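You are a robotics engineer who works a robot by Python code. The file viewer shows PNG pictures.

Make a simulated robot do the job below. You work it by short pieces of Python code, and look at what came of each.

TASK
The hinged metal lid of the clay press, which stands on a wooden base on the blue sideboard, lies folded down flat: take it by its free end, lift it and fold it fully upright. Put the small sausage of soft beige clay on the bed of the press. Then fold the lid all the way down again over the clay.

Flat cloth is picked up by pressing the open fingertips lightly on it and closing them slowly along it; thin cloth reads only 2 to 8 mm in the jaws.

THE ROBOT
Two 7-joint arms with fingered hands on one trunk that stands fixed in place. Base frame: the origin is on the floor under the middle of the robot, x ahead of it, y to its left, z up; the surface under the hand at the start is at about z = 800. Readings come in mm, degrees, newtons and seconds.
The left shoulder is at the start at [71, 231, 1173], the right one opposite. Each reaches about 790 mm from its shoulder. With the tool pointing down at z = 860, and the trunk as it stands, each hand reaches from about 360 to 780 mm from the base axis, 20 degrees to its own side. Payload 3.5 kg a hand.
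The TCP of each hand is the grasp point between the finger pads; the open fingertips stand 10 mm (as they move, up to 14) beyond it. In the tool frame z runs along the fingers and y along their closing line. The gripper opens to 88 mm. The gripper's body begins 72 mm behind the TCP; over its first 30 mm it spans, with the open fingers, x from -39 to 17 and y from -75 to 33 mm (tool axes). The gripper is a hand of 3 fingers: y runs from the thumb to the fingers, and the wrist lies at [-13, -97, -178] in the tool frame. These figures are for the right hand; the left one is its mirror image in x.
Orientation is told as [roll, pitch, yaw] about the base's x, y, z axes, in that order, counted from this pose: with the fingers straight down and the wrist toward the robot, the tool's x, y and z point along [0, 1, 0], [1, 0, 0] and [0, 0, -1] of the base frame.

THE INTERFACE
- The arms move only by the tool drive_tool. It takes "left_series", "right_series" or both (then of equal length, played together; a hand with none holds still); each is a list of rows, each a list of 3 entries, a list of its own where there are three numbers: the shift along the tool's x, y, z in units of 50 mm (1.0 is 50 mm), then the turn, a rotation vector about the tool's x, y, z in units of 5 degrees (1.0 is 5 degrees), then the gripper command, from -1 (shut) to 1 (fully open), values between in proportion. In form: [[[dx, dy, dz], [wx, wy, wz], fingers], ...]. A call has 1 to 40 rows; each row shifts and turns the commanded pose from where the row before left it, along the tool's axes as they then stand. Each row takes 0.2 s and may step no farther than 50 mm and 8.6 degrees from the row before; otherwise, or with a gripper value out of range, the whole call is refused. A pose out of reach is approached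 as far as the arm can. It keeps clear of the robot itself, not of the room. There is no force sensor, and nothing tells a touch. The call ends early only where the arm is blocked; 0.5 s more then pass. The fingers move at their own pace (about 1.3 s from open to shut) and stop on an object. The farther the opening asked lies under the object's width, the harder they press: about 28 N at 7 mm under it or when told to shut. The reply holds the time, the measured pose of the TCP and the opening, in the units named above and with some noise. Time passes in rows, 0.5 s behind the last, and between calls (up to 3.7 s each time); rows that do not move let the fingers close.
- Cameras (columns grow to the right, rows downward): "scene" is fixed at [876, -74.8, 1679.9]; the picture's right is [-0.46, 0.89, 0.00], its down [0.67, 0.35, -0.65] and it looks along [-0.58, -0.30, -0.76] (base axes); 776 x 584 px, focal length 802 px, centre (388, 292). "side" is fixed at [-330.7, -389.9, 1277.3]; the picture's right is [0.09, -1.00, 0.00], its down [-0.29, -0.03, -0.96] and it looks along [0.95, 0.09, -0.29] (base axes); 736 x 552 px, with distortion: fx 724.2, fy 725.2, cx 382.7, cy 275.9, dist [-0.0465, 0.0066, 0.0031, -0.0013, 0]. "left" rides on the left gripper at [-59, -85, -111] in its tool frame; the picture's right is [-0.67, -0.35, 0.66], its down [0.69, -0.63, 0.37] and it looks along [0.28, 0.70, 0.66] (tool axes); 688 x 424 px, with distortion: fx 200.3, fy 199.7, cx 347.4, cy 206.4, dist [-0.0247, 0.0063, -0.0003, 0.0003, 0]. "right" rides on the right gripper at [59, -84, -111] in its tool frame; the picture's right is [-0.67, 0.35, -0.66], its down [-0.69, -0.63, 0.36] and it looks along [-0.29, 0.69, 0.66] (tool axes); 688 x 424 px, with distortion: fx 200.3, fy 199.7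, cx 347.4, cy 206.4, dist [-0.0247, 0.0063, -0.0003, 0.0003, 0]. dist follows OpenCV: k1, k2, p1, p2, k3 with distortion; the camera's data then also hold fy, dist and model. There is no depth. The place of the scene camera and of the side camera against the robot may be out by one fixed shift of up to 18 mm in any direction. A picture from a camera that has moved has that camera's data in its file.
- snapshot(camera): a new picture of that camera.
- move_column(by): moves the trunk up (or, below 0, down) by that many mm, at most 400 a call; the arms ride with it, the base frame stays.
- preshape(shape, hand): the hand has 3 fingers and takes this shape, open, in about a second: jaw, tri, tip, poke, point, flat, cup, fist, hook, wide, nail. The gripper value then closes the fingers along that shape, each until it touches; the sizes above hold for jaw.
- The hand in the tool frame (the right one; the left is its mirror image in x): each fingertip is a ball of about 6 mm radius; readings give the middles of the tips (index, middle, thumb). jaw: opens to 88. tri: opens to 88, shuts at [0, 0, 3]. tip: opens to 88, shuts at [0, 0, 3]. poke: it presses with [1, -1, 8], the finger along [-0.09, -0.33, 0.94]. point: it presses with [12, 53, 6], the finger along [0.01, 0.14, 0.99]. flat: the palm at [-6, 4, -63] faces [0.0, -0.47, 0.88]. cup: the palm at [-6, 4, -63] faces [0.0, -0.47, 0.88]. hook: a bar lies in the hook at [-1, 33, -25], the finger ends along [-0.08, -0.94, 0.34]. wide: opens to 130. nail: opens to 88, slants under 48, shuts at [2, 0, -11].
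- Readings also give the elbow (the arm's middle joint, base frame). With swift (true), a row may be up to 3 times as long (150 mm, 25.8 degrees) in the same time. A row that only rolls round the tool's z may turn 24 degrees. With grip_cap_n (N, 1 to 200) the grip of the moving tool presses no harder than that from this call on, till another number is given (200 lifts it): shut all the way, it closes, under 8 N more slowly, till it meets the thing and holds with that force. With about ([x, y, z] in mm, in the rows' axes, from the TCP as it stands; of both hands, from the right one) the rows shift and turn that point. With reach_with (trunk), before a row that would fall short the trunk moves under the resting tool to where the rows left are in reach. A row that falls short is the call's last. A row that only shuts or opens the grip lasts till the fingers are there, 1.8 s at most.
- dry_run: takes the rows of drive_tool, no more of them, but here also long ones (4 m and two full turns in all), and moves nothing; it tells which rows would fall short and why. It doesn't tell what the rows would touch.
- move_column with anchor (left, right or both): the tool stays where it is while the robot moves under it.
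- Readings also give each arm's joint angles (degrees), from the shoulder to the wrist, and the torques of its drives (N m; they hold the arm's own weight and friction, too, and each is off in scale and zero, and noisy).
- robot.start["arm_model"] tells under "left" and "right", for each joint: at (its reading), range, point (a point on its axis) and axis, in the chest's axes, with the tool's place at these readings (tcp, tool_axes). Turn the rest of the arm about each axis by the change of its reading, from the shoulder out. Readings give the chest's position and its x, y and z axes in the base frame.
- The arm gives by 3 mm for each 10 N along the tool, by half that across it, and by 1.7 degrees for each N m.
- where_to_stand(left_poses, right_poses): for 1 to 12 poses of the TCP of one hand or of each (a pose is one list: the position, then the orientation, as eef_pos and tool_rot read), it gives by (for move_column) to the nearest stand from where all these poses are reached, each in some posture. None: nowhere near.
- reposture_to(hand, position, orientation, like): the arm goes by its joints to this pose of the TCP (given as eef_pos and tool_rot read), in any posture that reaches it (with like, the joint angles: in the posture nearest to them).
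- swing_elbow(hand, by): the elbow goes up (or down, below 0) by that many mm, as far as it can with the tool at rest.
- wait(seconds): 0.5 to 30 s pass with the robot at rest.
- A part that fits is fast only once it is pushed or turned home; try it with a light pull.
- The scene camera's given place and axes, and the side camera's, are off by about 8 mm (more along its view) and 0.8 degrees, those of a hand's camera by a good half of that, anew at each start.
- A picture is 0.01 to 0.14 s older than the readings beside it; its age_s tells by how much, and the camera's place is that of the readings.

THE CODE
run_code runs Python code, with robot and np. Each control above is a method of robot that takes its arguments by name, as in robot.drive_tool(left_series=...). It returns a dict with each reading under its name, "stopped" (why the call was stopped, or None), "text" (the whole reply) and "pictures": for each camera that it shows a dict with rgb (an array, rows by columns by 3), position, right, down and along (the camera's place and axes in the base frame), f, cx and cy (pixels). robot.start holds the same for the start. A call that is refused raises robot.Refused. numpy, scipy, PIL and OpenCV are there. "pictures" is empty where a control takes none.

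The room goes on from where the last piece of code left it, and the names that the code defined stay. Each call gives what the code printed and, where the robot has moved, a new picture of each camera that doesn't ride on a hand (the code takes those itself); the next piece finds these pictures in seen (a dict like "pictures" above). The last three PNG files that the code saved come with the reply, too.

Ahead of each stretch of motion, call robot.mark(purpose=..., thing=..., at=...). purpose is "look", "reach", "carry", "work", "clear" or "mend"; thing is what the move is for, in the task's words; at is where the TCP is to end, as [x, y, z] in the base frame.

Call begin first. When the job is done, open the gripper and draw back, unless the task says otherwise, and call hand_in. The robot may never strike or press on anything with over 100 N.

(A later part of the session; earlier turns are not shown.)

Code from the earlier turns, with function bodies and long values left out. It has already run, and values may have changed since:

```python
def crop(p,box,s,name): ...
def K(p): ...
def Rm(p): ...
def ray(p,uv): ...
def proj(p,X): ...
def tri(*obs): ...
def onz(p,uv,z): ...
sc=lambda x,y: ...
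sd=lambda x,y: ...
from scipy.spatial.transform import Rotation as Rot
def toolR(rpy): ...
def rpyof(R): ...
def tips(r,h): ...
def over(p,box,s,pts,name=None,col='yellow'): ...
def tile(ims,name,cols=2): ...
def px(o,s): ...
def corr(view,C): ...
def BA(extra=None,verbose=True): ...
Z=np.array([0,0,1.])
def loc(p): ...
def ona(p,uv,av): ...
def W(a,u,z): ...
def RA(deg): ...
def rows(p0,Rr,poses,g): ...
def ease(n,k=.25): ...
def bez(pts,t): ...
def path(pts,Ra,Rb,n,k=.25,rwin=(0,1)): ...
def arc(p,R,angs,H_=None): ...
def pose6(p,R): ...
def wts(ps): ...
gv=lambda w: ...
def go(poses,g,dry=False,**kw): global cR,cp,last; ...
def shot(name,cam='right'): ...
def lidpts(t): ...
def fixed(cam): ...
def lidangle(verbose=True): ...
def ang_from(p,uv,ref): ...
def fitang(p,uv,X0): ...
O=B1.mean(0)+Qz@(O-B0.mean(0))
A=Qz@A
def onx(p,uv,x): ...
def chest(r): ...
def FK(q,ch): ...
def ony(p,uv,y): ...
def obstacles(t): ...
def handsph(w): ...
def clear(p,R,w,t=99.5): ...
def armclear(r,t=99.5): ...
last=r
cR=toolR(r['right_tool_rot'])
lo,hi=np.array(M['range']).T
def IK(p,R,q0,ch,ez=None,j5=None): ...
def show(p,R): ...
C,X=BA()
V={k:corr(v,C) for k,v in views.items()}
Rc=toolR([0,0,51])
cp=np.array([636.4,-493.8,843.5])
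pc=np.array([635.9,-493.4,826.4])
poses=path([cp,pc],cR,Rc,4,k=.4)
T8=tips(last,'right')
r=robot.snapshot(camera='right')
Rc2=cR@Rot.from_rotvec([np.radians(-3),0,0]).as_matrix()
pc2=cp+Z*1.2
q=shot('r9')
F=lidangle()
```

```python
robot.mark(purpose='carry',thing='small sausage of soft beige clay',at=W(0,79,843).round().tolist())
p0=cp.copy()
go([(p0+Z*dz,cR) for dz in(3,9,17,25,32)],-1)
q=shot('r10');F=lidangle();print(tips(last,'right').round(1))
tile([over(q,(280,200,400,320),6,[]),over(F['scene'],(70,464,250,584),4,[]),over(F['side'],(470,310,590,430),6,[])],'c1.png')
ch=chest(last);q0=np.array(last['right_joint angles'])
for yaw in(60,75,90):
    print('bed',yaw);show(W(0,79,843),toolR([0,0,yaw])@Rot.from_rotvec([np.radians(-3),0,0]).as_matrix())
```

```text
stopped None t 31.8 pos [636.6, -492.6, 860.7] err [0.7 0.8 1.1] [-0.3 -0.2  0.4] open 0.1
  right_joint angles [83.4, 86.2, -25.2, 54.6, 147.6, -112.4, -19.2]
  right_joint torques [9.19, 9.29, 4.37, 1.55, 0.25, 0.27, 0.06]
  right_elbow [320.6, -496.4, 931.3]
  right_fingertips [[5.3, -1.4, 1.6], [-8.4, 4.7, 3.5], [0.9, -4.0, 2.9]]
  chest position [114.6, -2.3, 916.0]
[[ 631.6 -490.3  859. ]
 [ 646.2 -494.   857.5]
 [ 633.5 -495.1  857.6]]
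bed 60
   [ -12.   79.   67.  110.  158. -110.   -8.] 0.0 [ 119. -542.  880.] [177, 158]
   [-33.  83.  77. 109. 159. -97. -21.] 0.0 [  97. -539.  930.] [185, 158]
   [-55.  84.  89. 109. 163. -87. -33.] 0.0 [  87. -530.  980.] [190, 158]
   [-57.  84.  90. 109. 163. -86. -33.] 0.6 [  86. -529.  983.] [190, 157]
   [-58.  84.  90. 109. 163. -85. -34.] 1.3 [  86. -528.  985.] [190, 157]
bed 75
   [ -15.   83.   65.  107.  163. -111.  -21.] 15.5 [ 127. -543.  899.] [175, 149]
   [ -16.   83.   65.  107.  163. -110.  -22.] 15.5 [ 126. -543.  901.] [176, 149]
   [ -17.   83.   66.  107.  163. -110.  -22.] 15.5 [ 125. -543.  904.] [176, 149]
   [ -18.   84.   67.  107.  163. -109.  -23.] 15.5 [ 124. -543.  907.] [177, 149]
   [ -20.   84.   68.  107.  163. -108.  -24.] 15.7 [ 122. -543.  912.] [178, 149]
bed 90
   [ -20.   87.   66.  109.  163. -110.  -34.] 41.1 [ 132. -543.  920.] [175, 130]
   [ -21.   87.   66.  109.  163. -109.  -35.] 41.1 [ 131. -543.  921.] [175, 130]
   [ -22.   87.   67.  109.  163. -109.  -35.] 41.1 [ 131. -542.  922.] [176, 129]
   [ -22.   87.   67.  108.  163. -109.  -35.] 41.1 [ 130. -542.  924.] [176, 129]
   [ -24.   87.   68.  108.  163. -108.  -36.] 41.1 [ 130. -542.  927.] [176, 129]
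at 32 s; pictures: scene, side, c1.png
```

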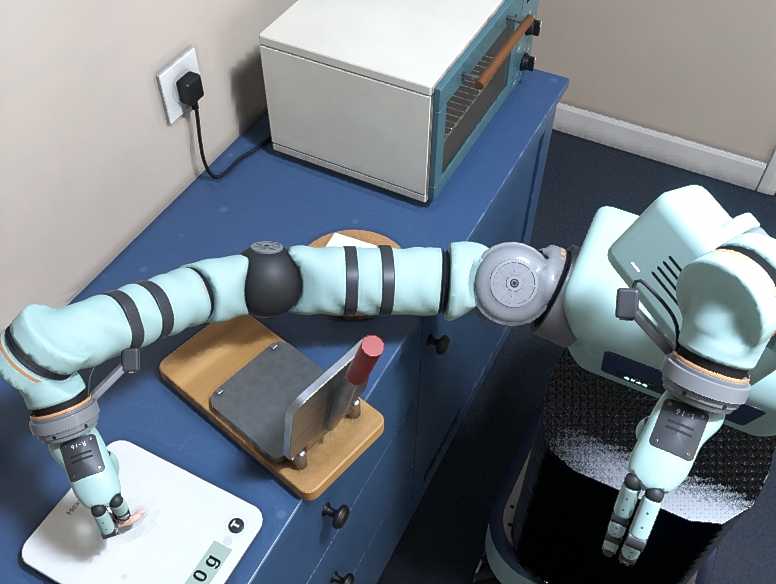

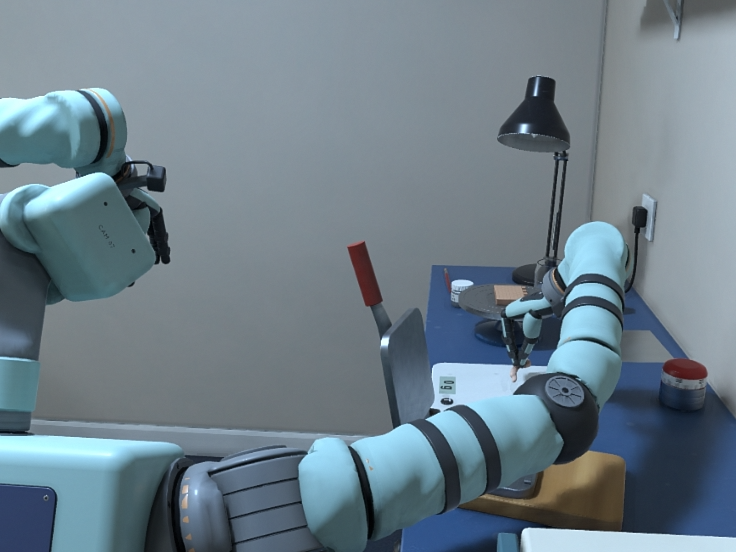

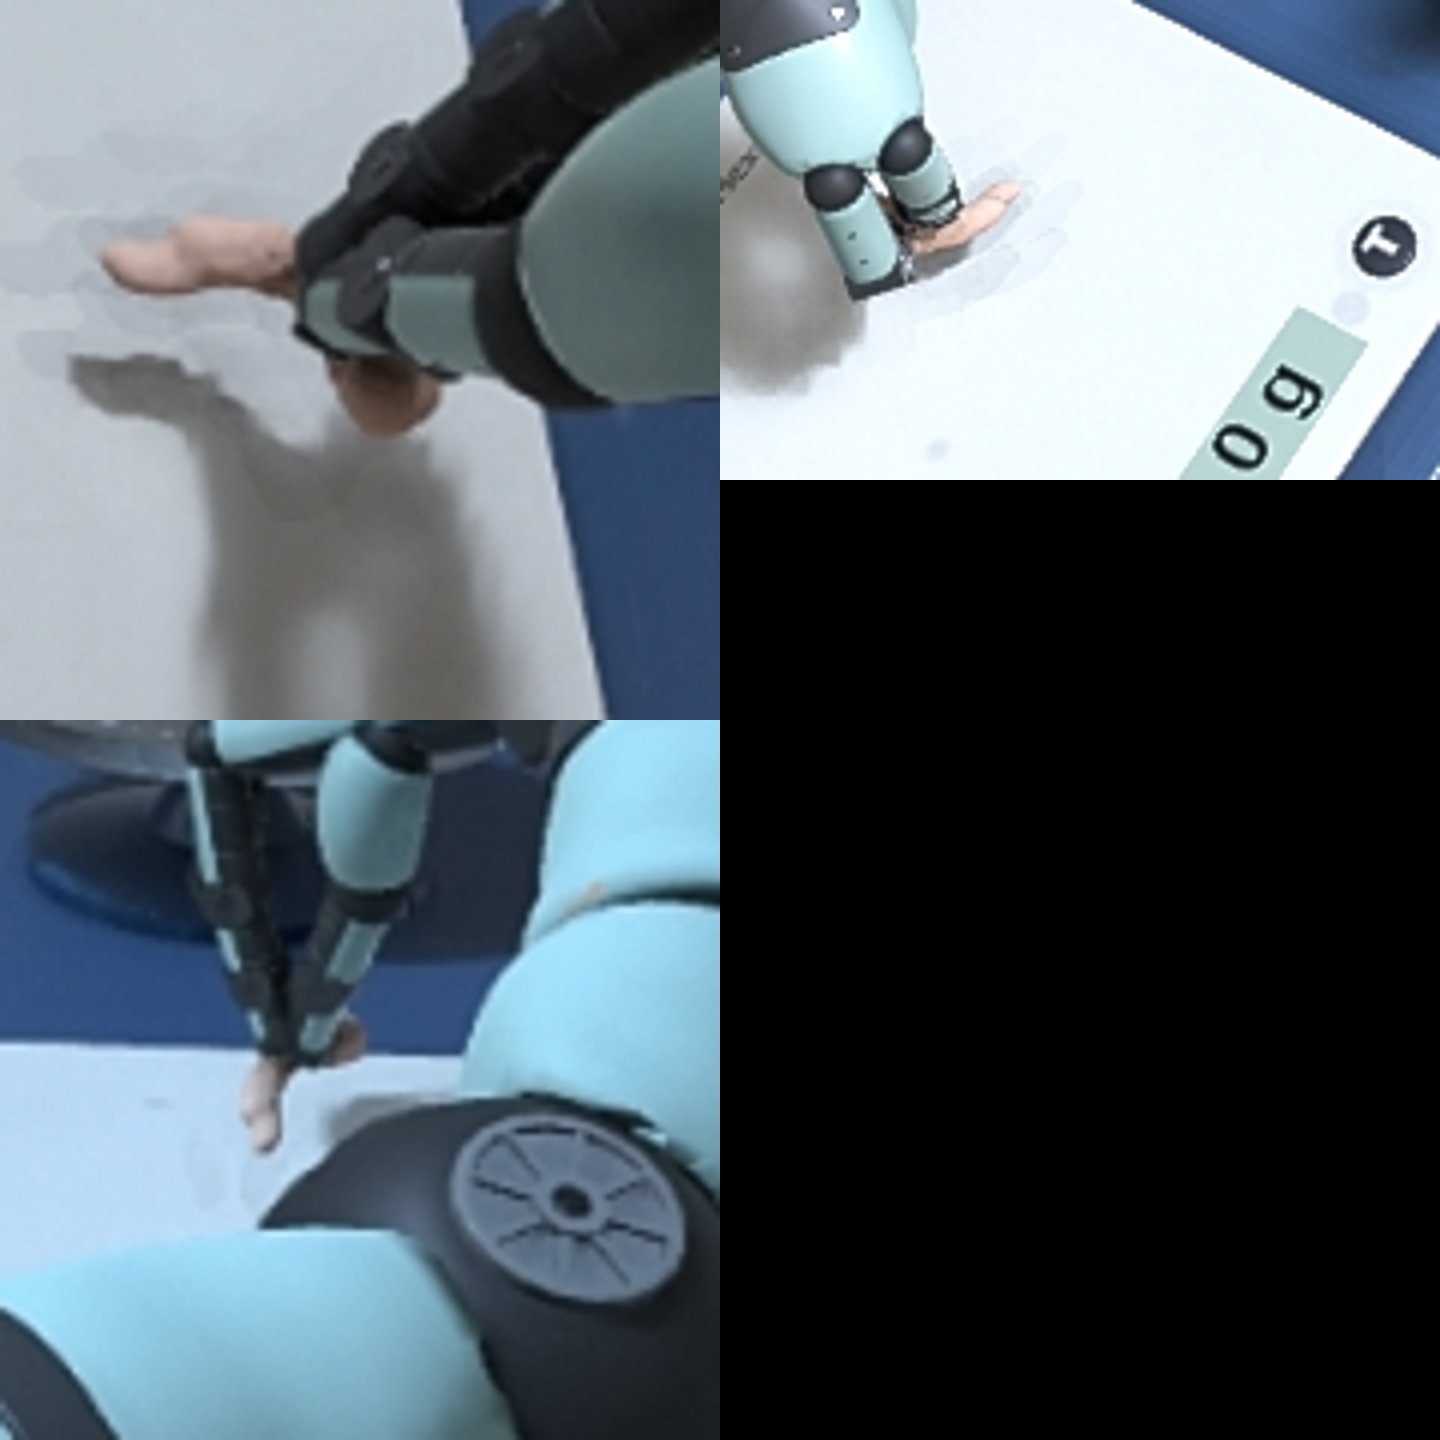

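```python
q2=shot('r11');F2=lidangle()
tile([over(q,(280,210,380,300),8,[]),over(q2,(280,210,380,300),8,[]),over(F['side'],(490,340,560,400),11,[]),over(F2['side'],(490,340,560,400),11,[])],'c2.png')
over(F2['scene'],(85,485,165,555),12,tips(last,'right'),'c3.png')
a=px((280,200),6);b=px((70,464),4);c=px((470,310),6)
print('thin',tri((q,a(120,265)),(F['scene'],b(1008-720,189)),(F['side'],c(263,1137-720))))
print('thick',tri((q,a(385,390)),(F['side'],c(343,1040-720))))
print('mid',tri((q,a(215,245)),(F['scene'],b(982-720,214)),(F['side'],c(259,1100-720))))
```

```text
thin (array([ 615.8, -486. ,  836.2]), [1.2, 0.3, 1.1])
thick (array([ 646.4, -506.6,  849.4]), [0.5, 0.5])
mid (array([ 626.5, -485. ,  841.6]), [0.6, 0.4, 0.3])
at 32 s; pictures: c2.png, c3.png
```

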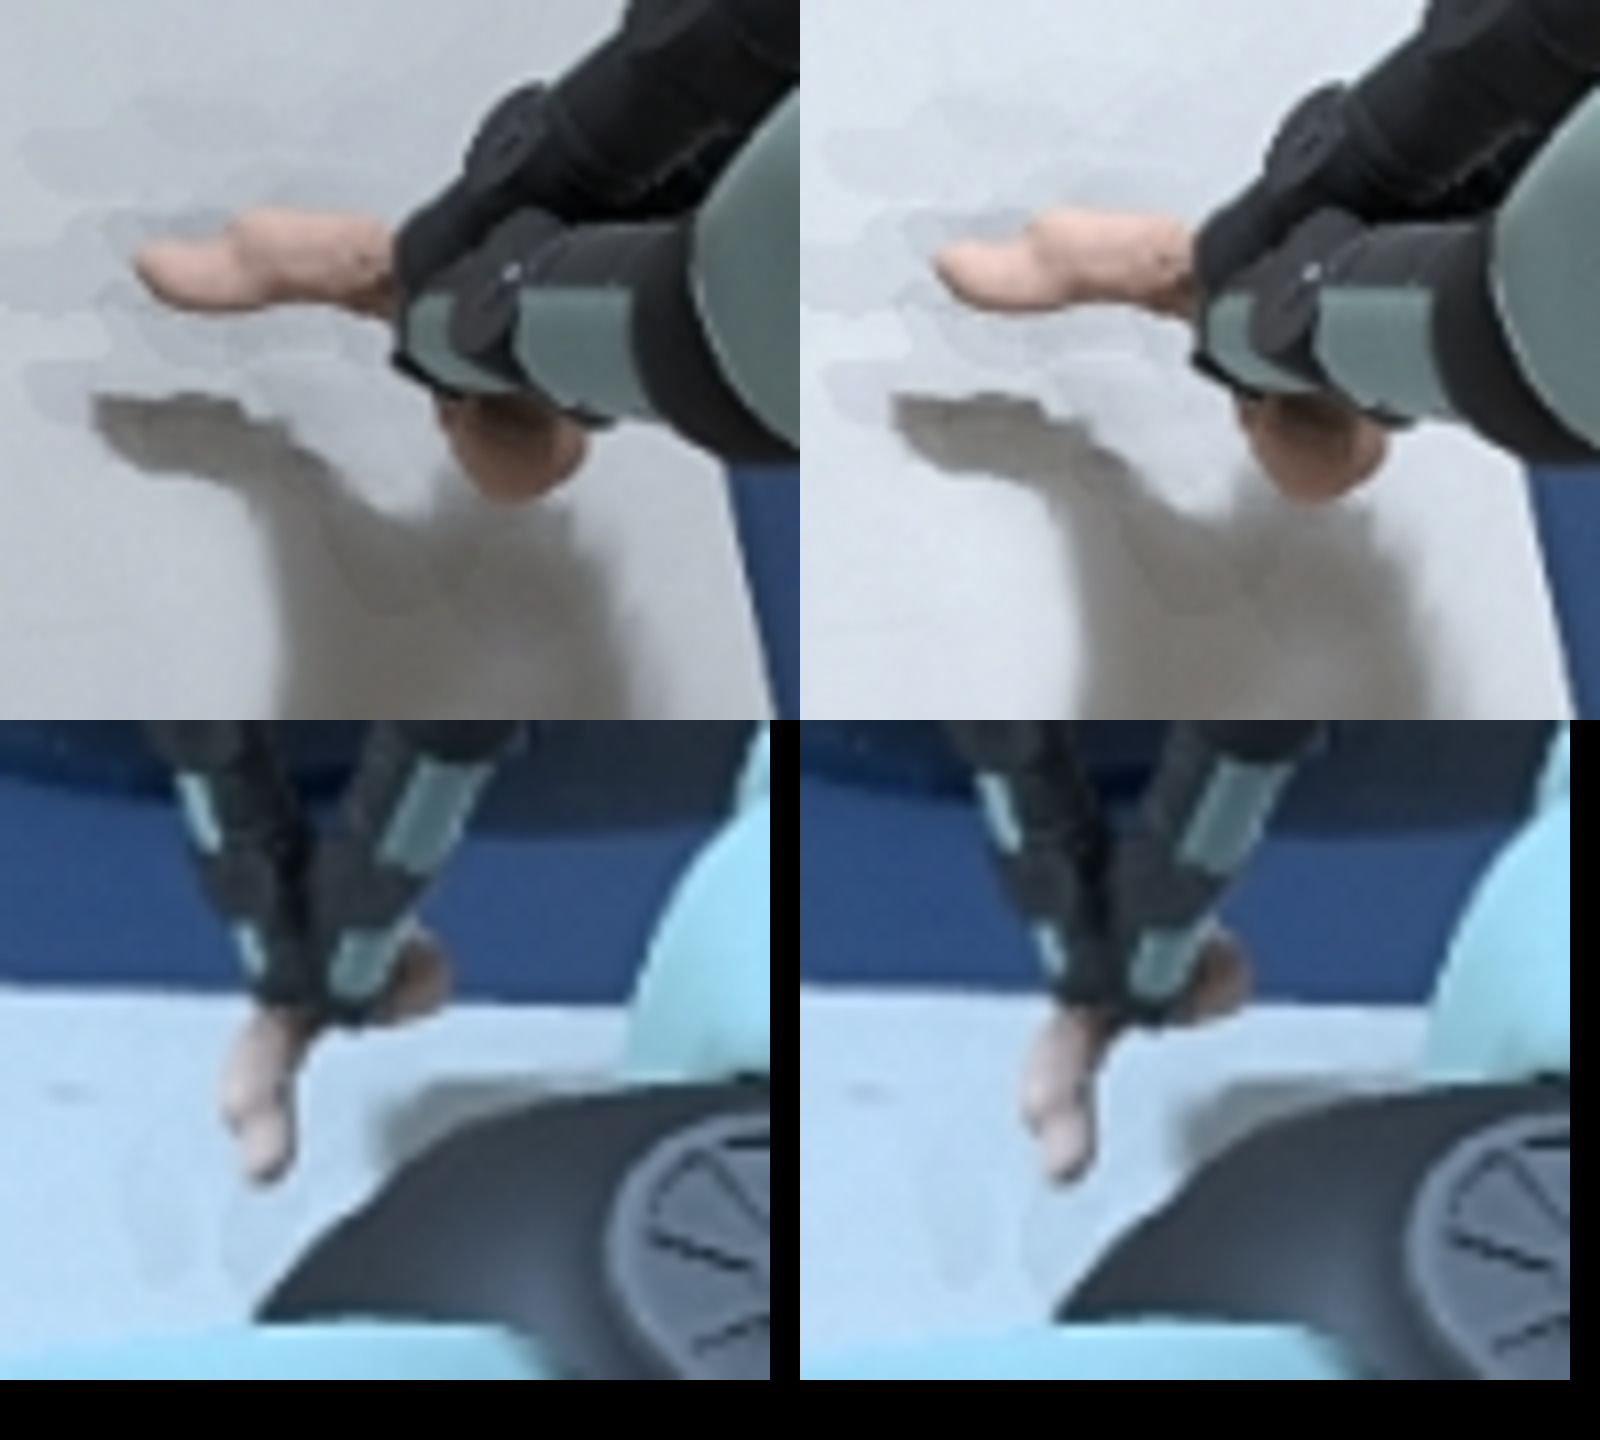

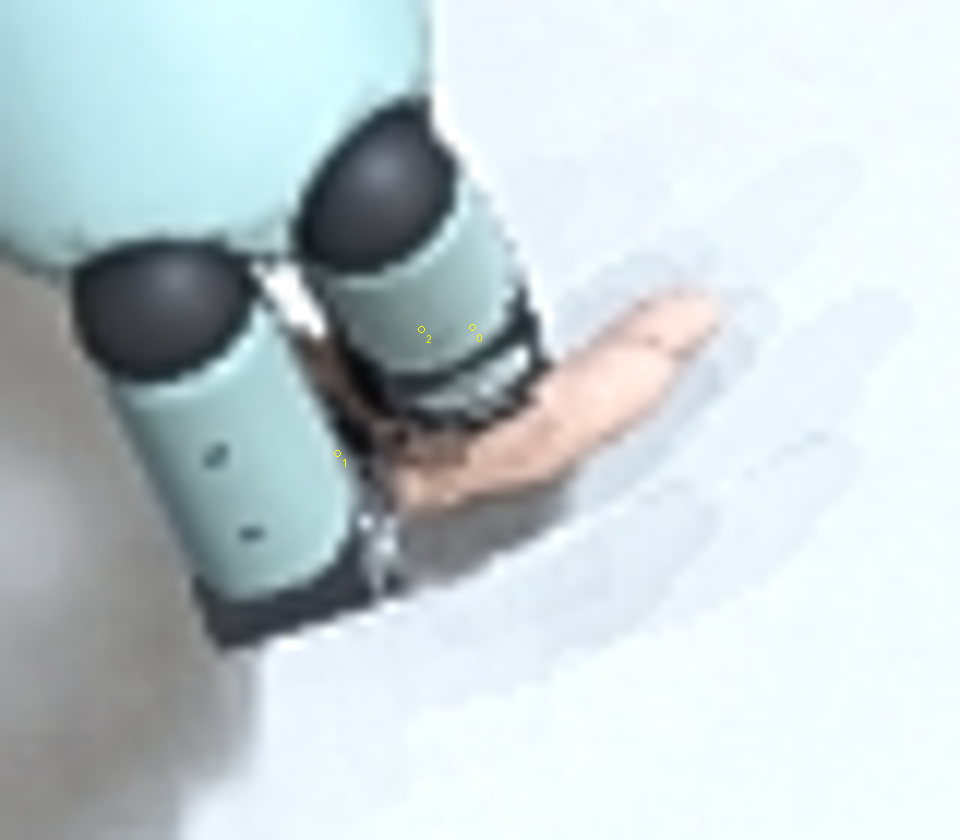

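```python
# press pose now that it lies flat
a=px((130,290),3);b=px((340,220),3)
Fx={k:corr((k,robot.snapshot(camera=k)['pictures'][k],None),C) for k in('scene','side')}
sn=onz(Fx['scene'],a(430,170),835.8); sf=onz(Fx['scene'],a(266,304),835.8)
print(sn,sf,np.degrees(np.arctan2(*(sf-sn)[[1,0]])),loc(sn),loc(sf))
print(tri((Fx['scene'],a(430,170)),(Fx['side'],b(1463-900,783))),tri((Fx['scene'],a(266,304)),(Fx['side'],b(1495-900,661)),(V['r6'],(117,293)),(V['r5'],(137.5,303.5))))
Rb=toolR([0,0,55])@Rot.from_rotvec([np.radians(-3),0,0]).as_matrix()
pb=W(0,79,872)+np.array([0,3,0])
poses=path([cp,cp+np.array([-25,0,32]),pb+np.array([70,-25,18]),pb],cR,Rb,16,k=.3)
q=np.array(last['right_joint angles'])
for p,R in poses:
    q,e_,pts=IK(p,R,q,ch);print(p.round(),q.round(),pts[3].round(),clear(p,R,10))
go(poses+[(pb-Z*24,Rb)],-1,dry=True)
```

```text
[ 355.4 -480.   835.8] [ 445.2 -502.7  835.8] -14.186271351049431 [-44.  139.4 835.8] [ 48.6 137.6 835.8]
(array([ 355.2, -480.6,  835.6]), [0.5, 0.5]) (array([ 445.1, -502.9,  835.9]), [0.3, 0.9, 1.0, 0.4])
[ 634. -493.  861.] [  83.   86.  -25.   54.  148. -112.  -19.] [ 324. -497.  930.] (144, 10)
[ 630. -493.  866.] [  82.   87.  -25.   56.  149. -112.  -19.] [ 319. -500.  932.] (143, 10)
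[ 620. -491.  871.] [  80.   90.  -24.   59.  151. -111.  -18.] [ 309. -505.  936.] (142, 10)
[ 606. -488.  876.] [  76.   93.  -23.   63.  153. -109.  -18.] [ 292. -512.  942.] (134, 3)
[ 587. -484.  880.] [  69.   99.  -21.   69.  158. -105.  -20.] [ 267. -519.  955.] (117, 3)
[ 567. -478.  883.] [ 56. 106. -15.  74. 163. -98. -24.] [ 240. -522.  976.] (100, 3)
[ 546. -473.  884.] [  34.   98.   19.   78.  156. -107.  -13.] [ 232. -531.  939.] (84, 3)
[ 526. -467.  885.] [  26.   93.   32.   84.  155. -112.   -7.] [ 222. -535.  918.] (69, 3)
[ 506. -460.  884.] [  21.   90.   40.   89.  155. -115.   -2.] [ 211. -538.  902.] (59, 3)
[ 485. -454.  883.] [  17.   87.   47.   94.  156. -118.    2.] [ 199. -540.  889.] (51, 6)
[ 465. -448.  881.] [  14.   84.   53.   98.  157. -121.    6.] [ 187. -541.  877.] (47, 6)
[ 447. -442.  879.] [  10.   81.   57.  103.  158. -122.    9.] [ 175. -541.  867.] (46, 6)
[ 432. -437.  876.] [   8.   79.   61.  106.  159. -123.   11.] [ 165. -541.  859.] (45, 6)
[ 422. -433.  874.] [   7.   78.   63.  108.  160. -124.   12.] [ 158. -540.  854.] (43, 6)
[ 416. -431.  873.] [   6.   77.   64.  110.  161. -124.   13.] [ 154. -540.  851.] (43, 6)
[ 414. -430.  872.] [   5.   77.   64.  110.  161. -125.   13.] [ 152. -540.  850.] (43, 6)
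every row is in reach
right fingertips at the last pose, as now bent (base frame): [[410.0, -428.0, 846.0], [425.0, -431.0, 844.0], [411.0, -433.0, 845.0]]
at 32 s; pictures: scene, side
```

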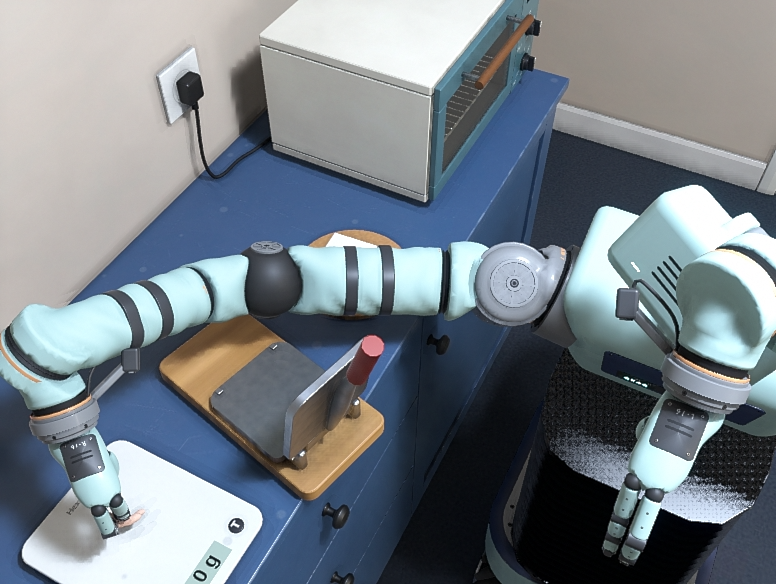

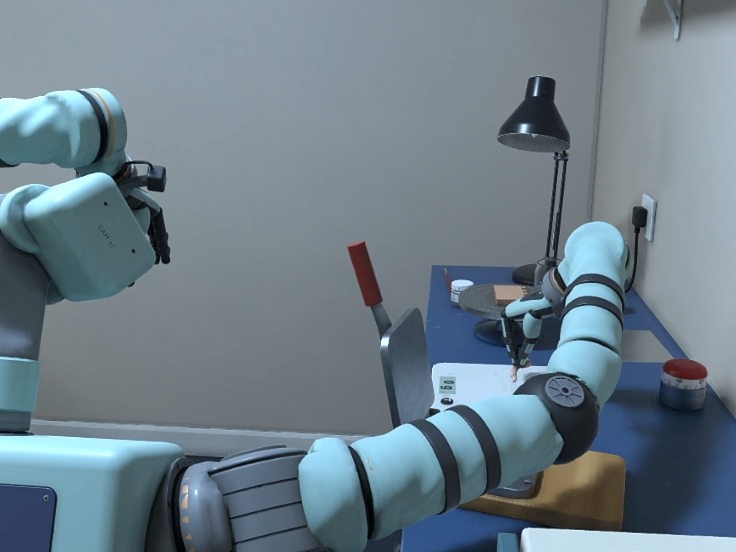

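```python
def sim(poses,q,ch,sub=3):
    q=np.array(q,float);out=[];p0,R0_,_,_=FK(q,ch)
    for p,R in poses:
        for it in range(60):
            pp,RR,pts,ax=FK(q,ch)
            e=np.r_[(p-pp)/1000,Rot.from_matrix(R@RR.T).as_rotvec()*.3]
            if np.linalg.norm(e)<1e-5:break
            J=np.vstack([np.cross(ax,pp-pts).T/1000,ax.T*.3])
            n=np.linalg.norm(e); e=e*min(1,.004/n)
            free=np.ones(7,bool)
            for k in range(3):
                Jf=J*free; dq=np.degrees(Jf.T@np.linalg.solve(Jf@Jf.T+1e-6*np.eye(6),e))
                bad=((q+dq>hi-1)&(dq>0))|((q+dq<lo+1)&(dq<0))
                if not bad.any():break
                free&=~bad
            q=q+dq
        out.append((q.copy(),FK(q,ch)[2][3],n))
    return out
qn=last['right_joint angles']
for yaw in(55,45,35,25):
  for pit in(-3,8):
    Rb=toolR([0,0,yaw])@Rot.from_rotvec([np.radians(pit),0,0]).as_matrix()
    poses=path([cp,cp+np.array([-25,0,32]),pb+np.array([70,-25,18]),pb],cR,Rb,16,k=.3)+[(pb-Z*24,Rb)]
    o=sim(poses,qn,ch);print(yaw,pit,[int(x[1][2]) for x in o[3::2]],o[-1][0].round(),o[-1][1].round())
```

```text
55 -3 [941, 975, 930, 897, 873, 860, 856] [   4.   74.   63.  112.  157. -121.    9.] [ 142. -537.  837.]
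55 8 [942, 972, 946, 915, 895, 885, 882] [   5.   80.   59.  113.  158. -128.   17.] [ 159. -541.  863.]
45 -3 [943, 984, 924, 891, 868, 855, 850] [   2.   72.   66.  116.  150. -117.   16.] [ 132. -536.  832.]
45 8 [943, 979, 1011, 1025, 1035, 1040, 1041] [ 97. 140. -69. 119. 158. -77. -23.] [  85. -492. 1039.]
35 -3 [944, 986, 918, 887, 864, 851, 847] [  -0.   71.   68.  120.  143. -114.   24.] [ 123. -534.  828.]
35 8 [944, 987, 1029, 1049, 1065, 1073, 1075] [ 84. 145. -62. 122. 159. -66. -22.] [  78. -469. 1072.]
25 -3 [946, 1007, 1033, 1053, 1065, 1004, 951] [130. 146. -89. 127. 138. -76.   4.] [  51. -504.  955.]
25 8 [945, 995, 1042, 1067, 1086, 1077, 1065] [ 89. 146. -64. 124. 150. -65.  -7.] [  68. -472. 1063.]
at 32 s; pictures: none, as the robot has not moved
```

```python
O=O+A*2.3; ang=np.radians(-14.4); A=np.array([np.cos(ang),np.sin(ang),0]); U=np.array([np.sin(ang),-np.cos(ang),0])
mid=(np.array([355.2,-480.6,0])+np.array([445.1,-502.9,0]))/2
O=mid-U*138.3-A*0.3; H=O+842*Z; print(O)
Rb=toolR([0,0,55])@Rot.from_rotvec([np.radians(8),0,0]).as_matrix()
pb=W(2,80,872)
poses=path([cp,cp+np.array([-25,0,32]),pb+np.array([70,-25,18]),pb],cR,Rb,16,k=.3)
print([clear(p,R,10)[0] for p,R in poses],clear(pb-Z*24,Rb,40))
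r=go(poses+[(pb-Z*24,Rb)],-1,dry=True)
if 'every row' in r['text']:
    robot.mark(purpose='carry',thing='small sausage of soft beige clay',at=(pb-Z*24).round().tolist())
    go(poses,-1); print(armclear(last))
    q=shot('r12');F=lidangle()
    bed=[W(sa*65,u,831.5) for sa in(-1,1) for u in(14,144)]+[W(0,79,831.5)]
    tile([over(q,(200,150,440,350),3,bed),over(F['scene'],(190,310,350,470),4,bed)],'c1.png')
```

```text
[ 434.25323645 -357.72034185    0.        ]
[144, 143, 141, 135, 119, 102, 86, 72, 60, 49, 43, 40, 38, 37, 35, 35] (28, 3)
every row is in reach
right fingertips at the last pose, as now bent (base frame): [[412.0, -434.0, 846.0], [427.0, -437.0, 843.0], [414.0, -439.0, 846.0]]
stopped None t 35.5 pos [416.2, -434.8, 871.3] err [-0.1  0.9 -0.7] [0.1 0.1 0.2] open 0.1
  right_joint angles [4.7, 84.2, 62.3, 108.9, 162.6, -130.9, 18.7]
  right_joint torques [1.79, 11.1, 4.73, -0.53, 0.27, 0.24, -0.03]
  right_elbow [163.2, -538.7, 884.2]
  right_fingertips [[5.3, -1.4, 1.6], [-8.4, 4.7, 3.5], [0.0, -2.8, 3.7]]
  chest position [114.4, -1.7, 913.5]
([158, 138], array([[ 149., -240.,  896.],
       [ 166., -542.,  883.],
       [ 385., -499., 1064.]]))
at 36 s; pictures: scene, side, c1.png
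```

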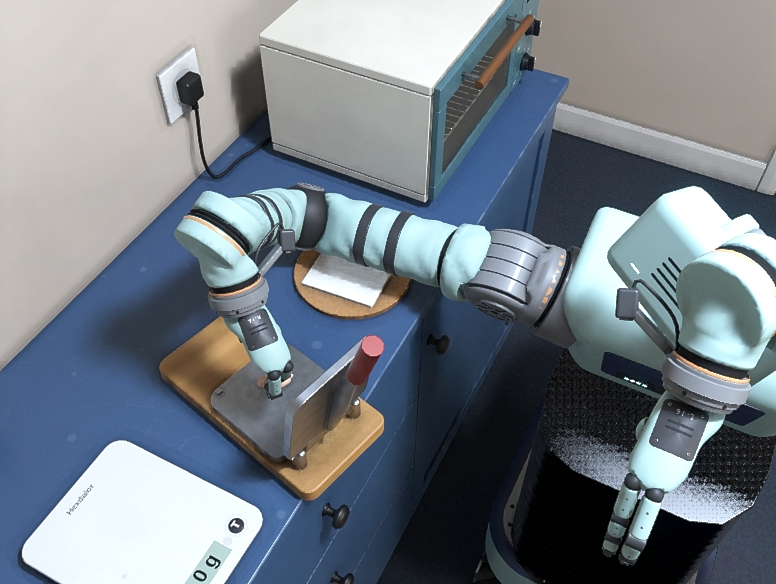

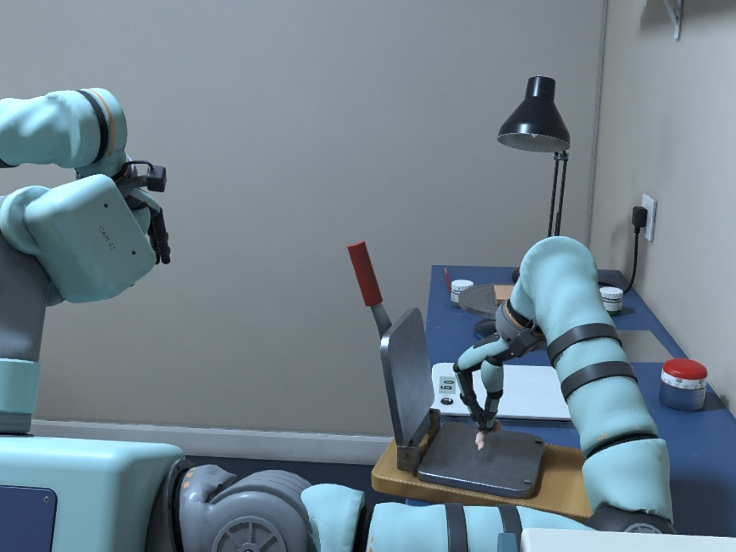

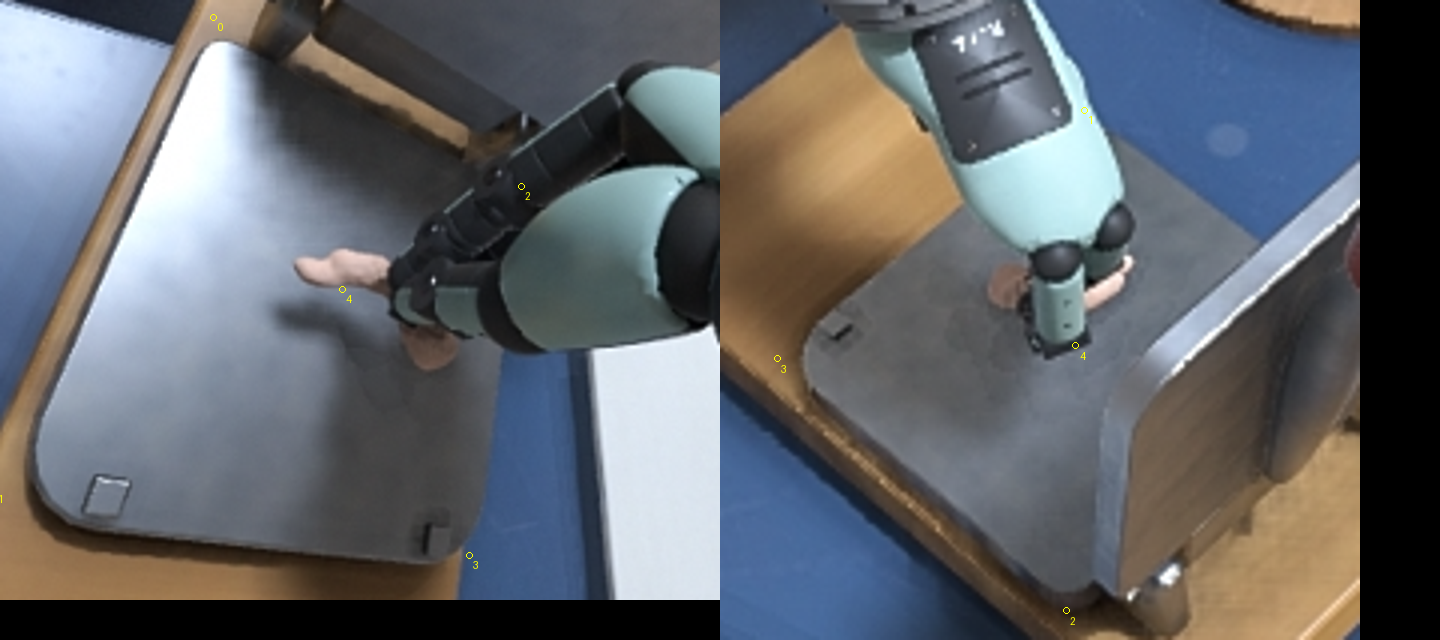

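```python
pr=W(2,76,847.5)
poses=path([cp,pr],cR,cR,5,k=.4)
o=sim(poses,last['right_joint angles'],chest(last));print(o[-1][1],clear(pr,cR,34))
go(poses+[(pr,cR)],[-1]*5+[gv(34)]); print(armclear(last))
q=shot('r13');F=lidangle()
tile([over(q,(260,190,400,310),5,[]),over(F['scene'],(220,340,330,440),6,[]),over(F['side'],(430,390,540,490),6,[])],'c2.png')
```

```text
[ 163.13548872 -540.85800084  862.00447188] (26, 3)
stopped stopped in row 5 (right hand): the arm was blocked; the commanded pose is now the measured one t 37.7 pos [417.5, -430.4, 854.3] err [0.2 1.4 6.8] [-0.4  0.1  0.2] open 0.1
  right_joint angles [-0.1, 83.4, 62.6, 111.2, 157.9, -124.4, 13.2]
  right_joint torques [2.31, 10.14, 4.78, -0.73, 0.13, 0.29, -0.01]
  right_elbow [152.5, -544.5, 882.2]
  right_fingertips [[5.3, -1.4, 1.6], [-9.2, 3.4, 4.2], [0.0, -2.8, 3.7]]
  chest position [114.1, -1.3, 913.4]
([163, 127], array([[ 147., -240.,  897.],
       [ 155., -542.,  883.],
       [ 386., -494., 1047.]]))
at 38 s; pictures: scene, side, c2.png
```

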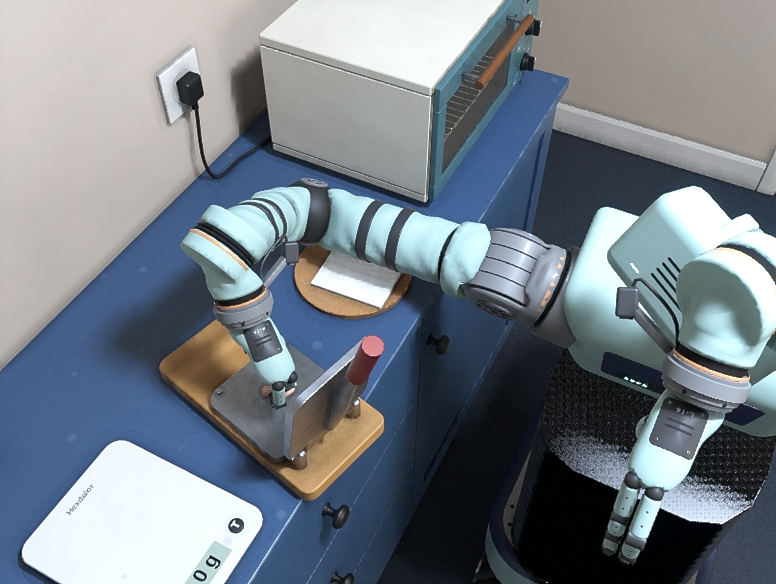

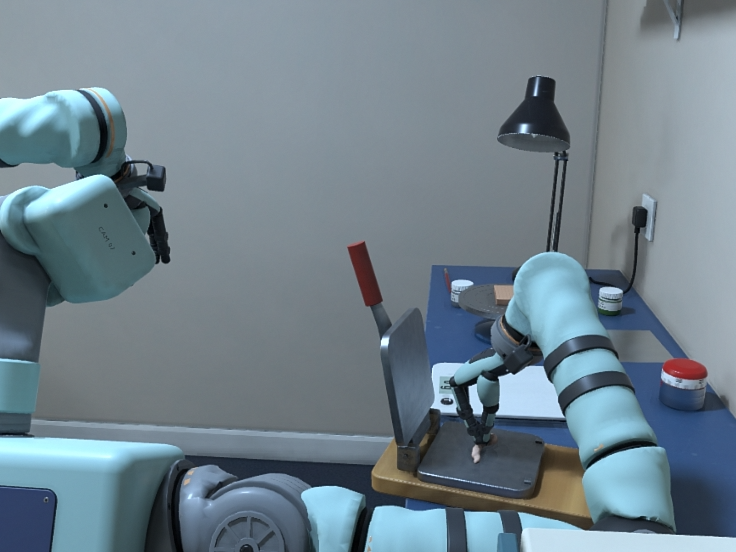

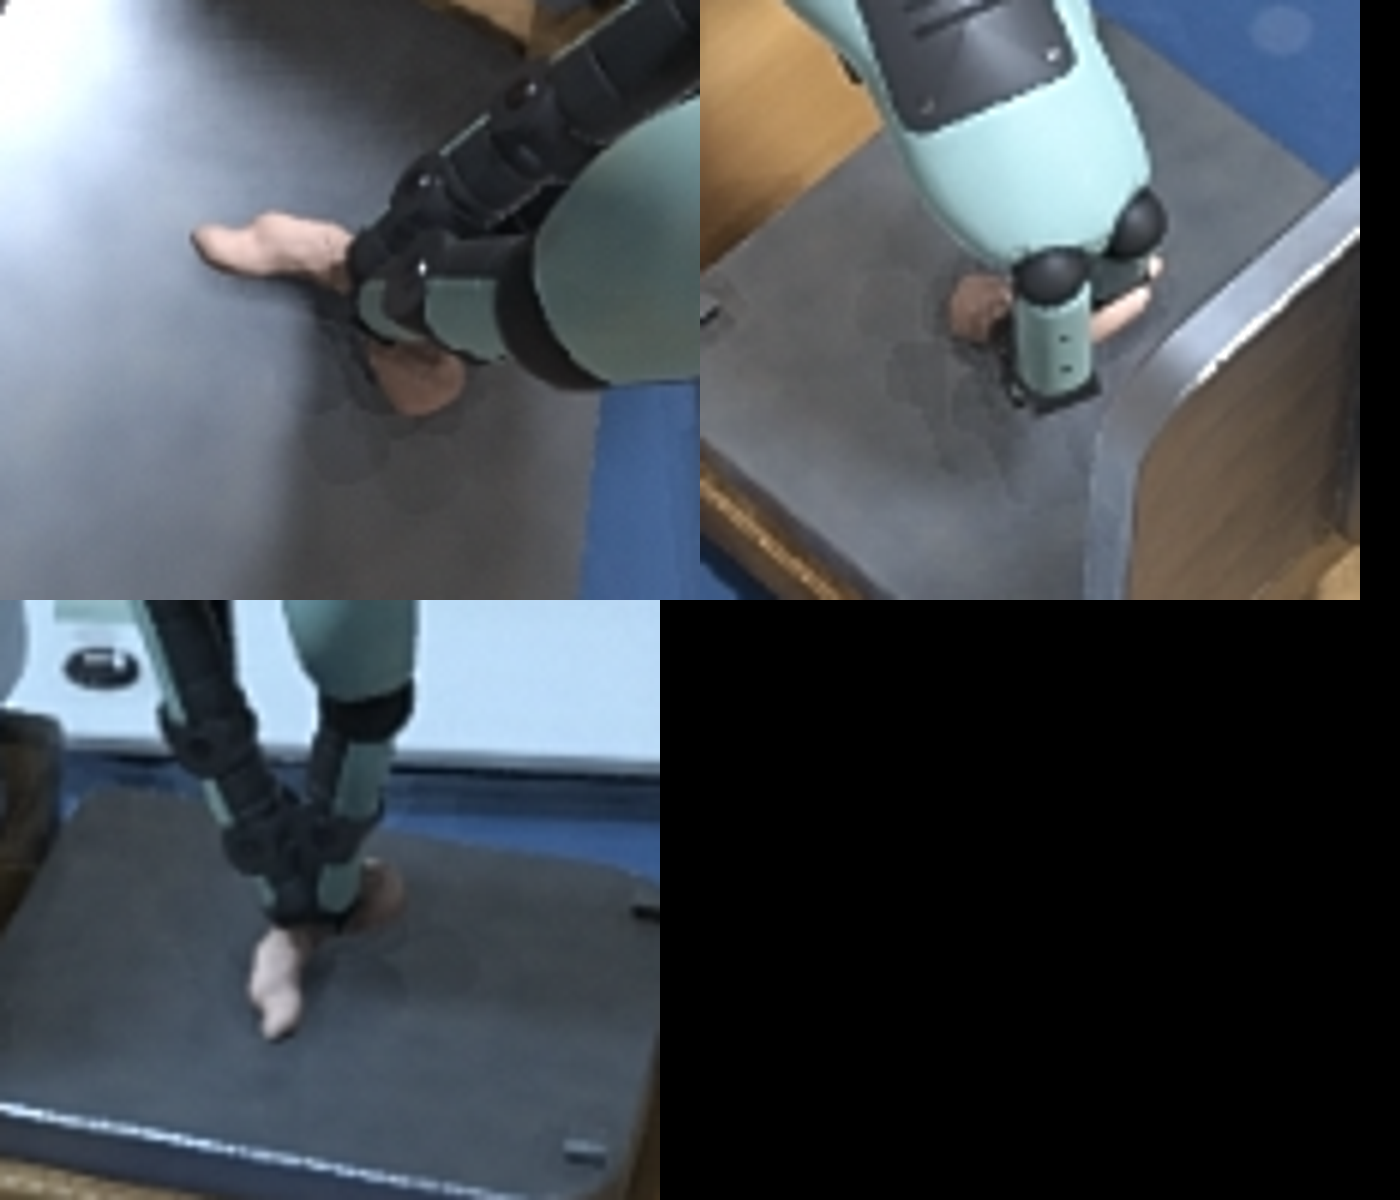

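```python
robot.mark(purpose='mend',thing='small sausage of soft beige clay',at=[417,-430,854])
r=robot.swing_elbow(hand='right',by=45);last=r
print({k:r.get(k) for k in['stopped','right_eef_pos','right_tool_rot','right_elbow','right_joint angles','right_fingertips']})
cp=np.array(r['right_eef_pos']);cR=toolR(r['right_tool_rot'])
F=lidangle();q=shot('r14')
tile([over(V['scene'],(280,215,430,330),4,[]),over(F['scene'],(280,215,430,330),4,[]),over(q,(260,190,400,310),4,[]),over(F['side'],(430,390,540,490),5,[])],'c3.png')
o=sim([(cp-Z*5.5,cR)],last['right_joint angles'],chest(last));print(o[-1][1])
```

```text
{'stopped': None, 'right_eef_pos': [418.3, -432.6, 854.3], 'right_tool_rot': [-0.1, 8.4, 55.4], 'right_elbow': [129.0, -544.6, 920.7], 'right_joint angles': [-20.2, 86.9, 74.2, 110.7, 155.5, -111.6, 1.6], 'right_fingertips': [[5.3, -1.4, 1.6], [-9.2, 3.4, 4.2], [0.0, -2.8, 3.7]]}
[ 131.56848711 -541.93834529  918.87757069]
at 39 s; pictures: scene, side, c3.png
```

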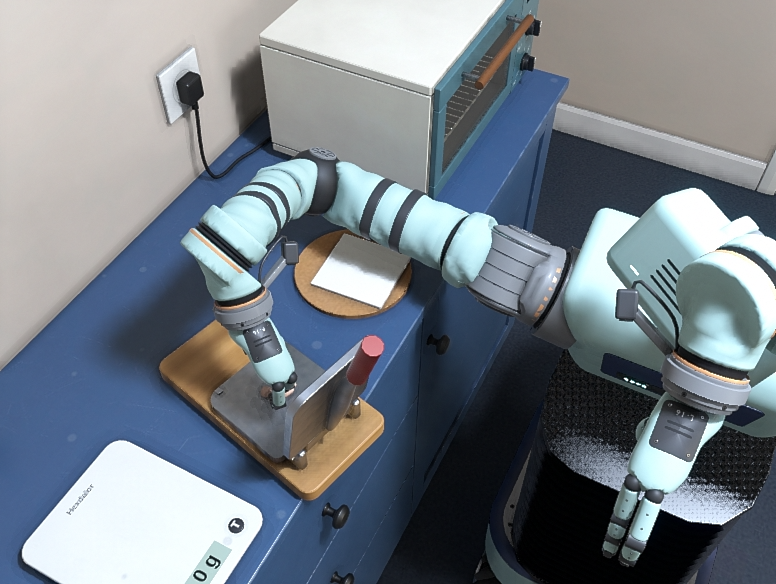

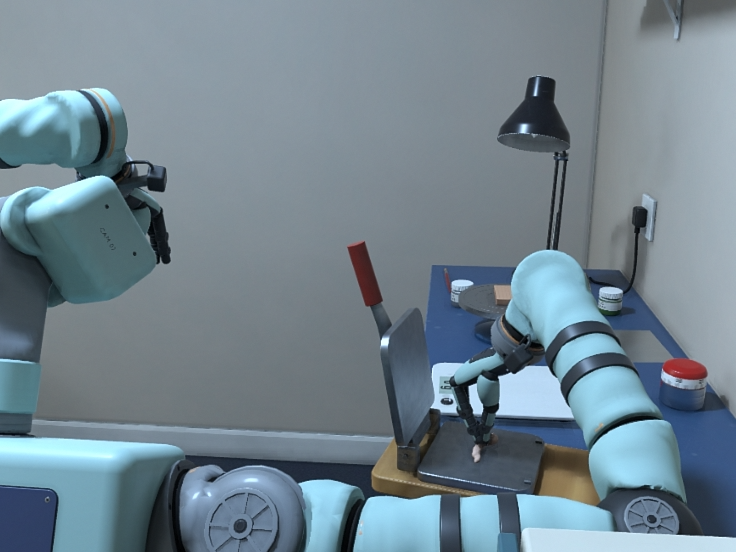

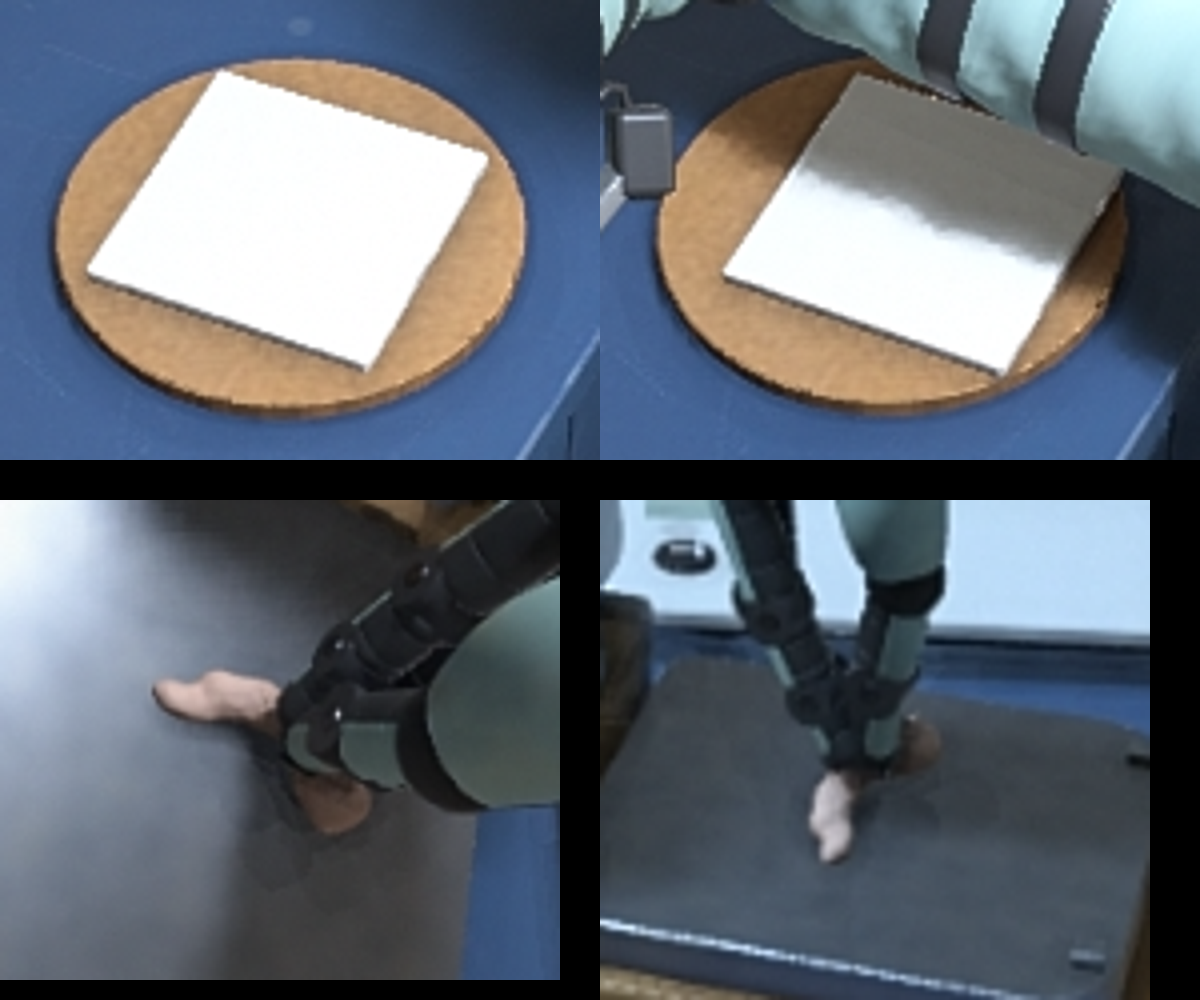

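```python
pr=cp-Z*6
robot.mark(purpose='carry',thing='small sausage of soft beige clay',at=pr.round().tolist())
go([(cp-Z*3,cR),(pr,cR),(pr,cR),(pr,cR)],[-1,-1,-1,gv(34)])
q=shot('r15');F=lidangle()
tile([over(q,(260,190,400,310),5,[]),over(F['scene'],(220,340,330,440),6,[]),over(F['side'],(430,390,540,490),6,[])],'c1.png')
```

```text
stopped None t 40.4 pos [418.6, -431.6, 846.4] err [ 0.3  1.  -1.9] [-0.   0.  -0.1] open 33.4
  right_joint angles [-19.8, 86.4, 72.8, 111.3, 154.3, -110.5, 0.8]
  right_joint torques [1.04, 6.91, 5.26, -0.59, 0.19, 0.22, 0.02]
  right_elbow [128.2, -542.8, 919.9]
  right_fingertips [[4.7, 24.0, 2.5], [-9.0, 22.3, 2.7], [-0.2, -24.2, 2.8]]
  chest position [115.3, -0.7, 913.3]
at 41 s; pictures: scene, side, c1.png
```

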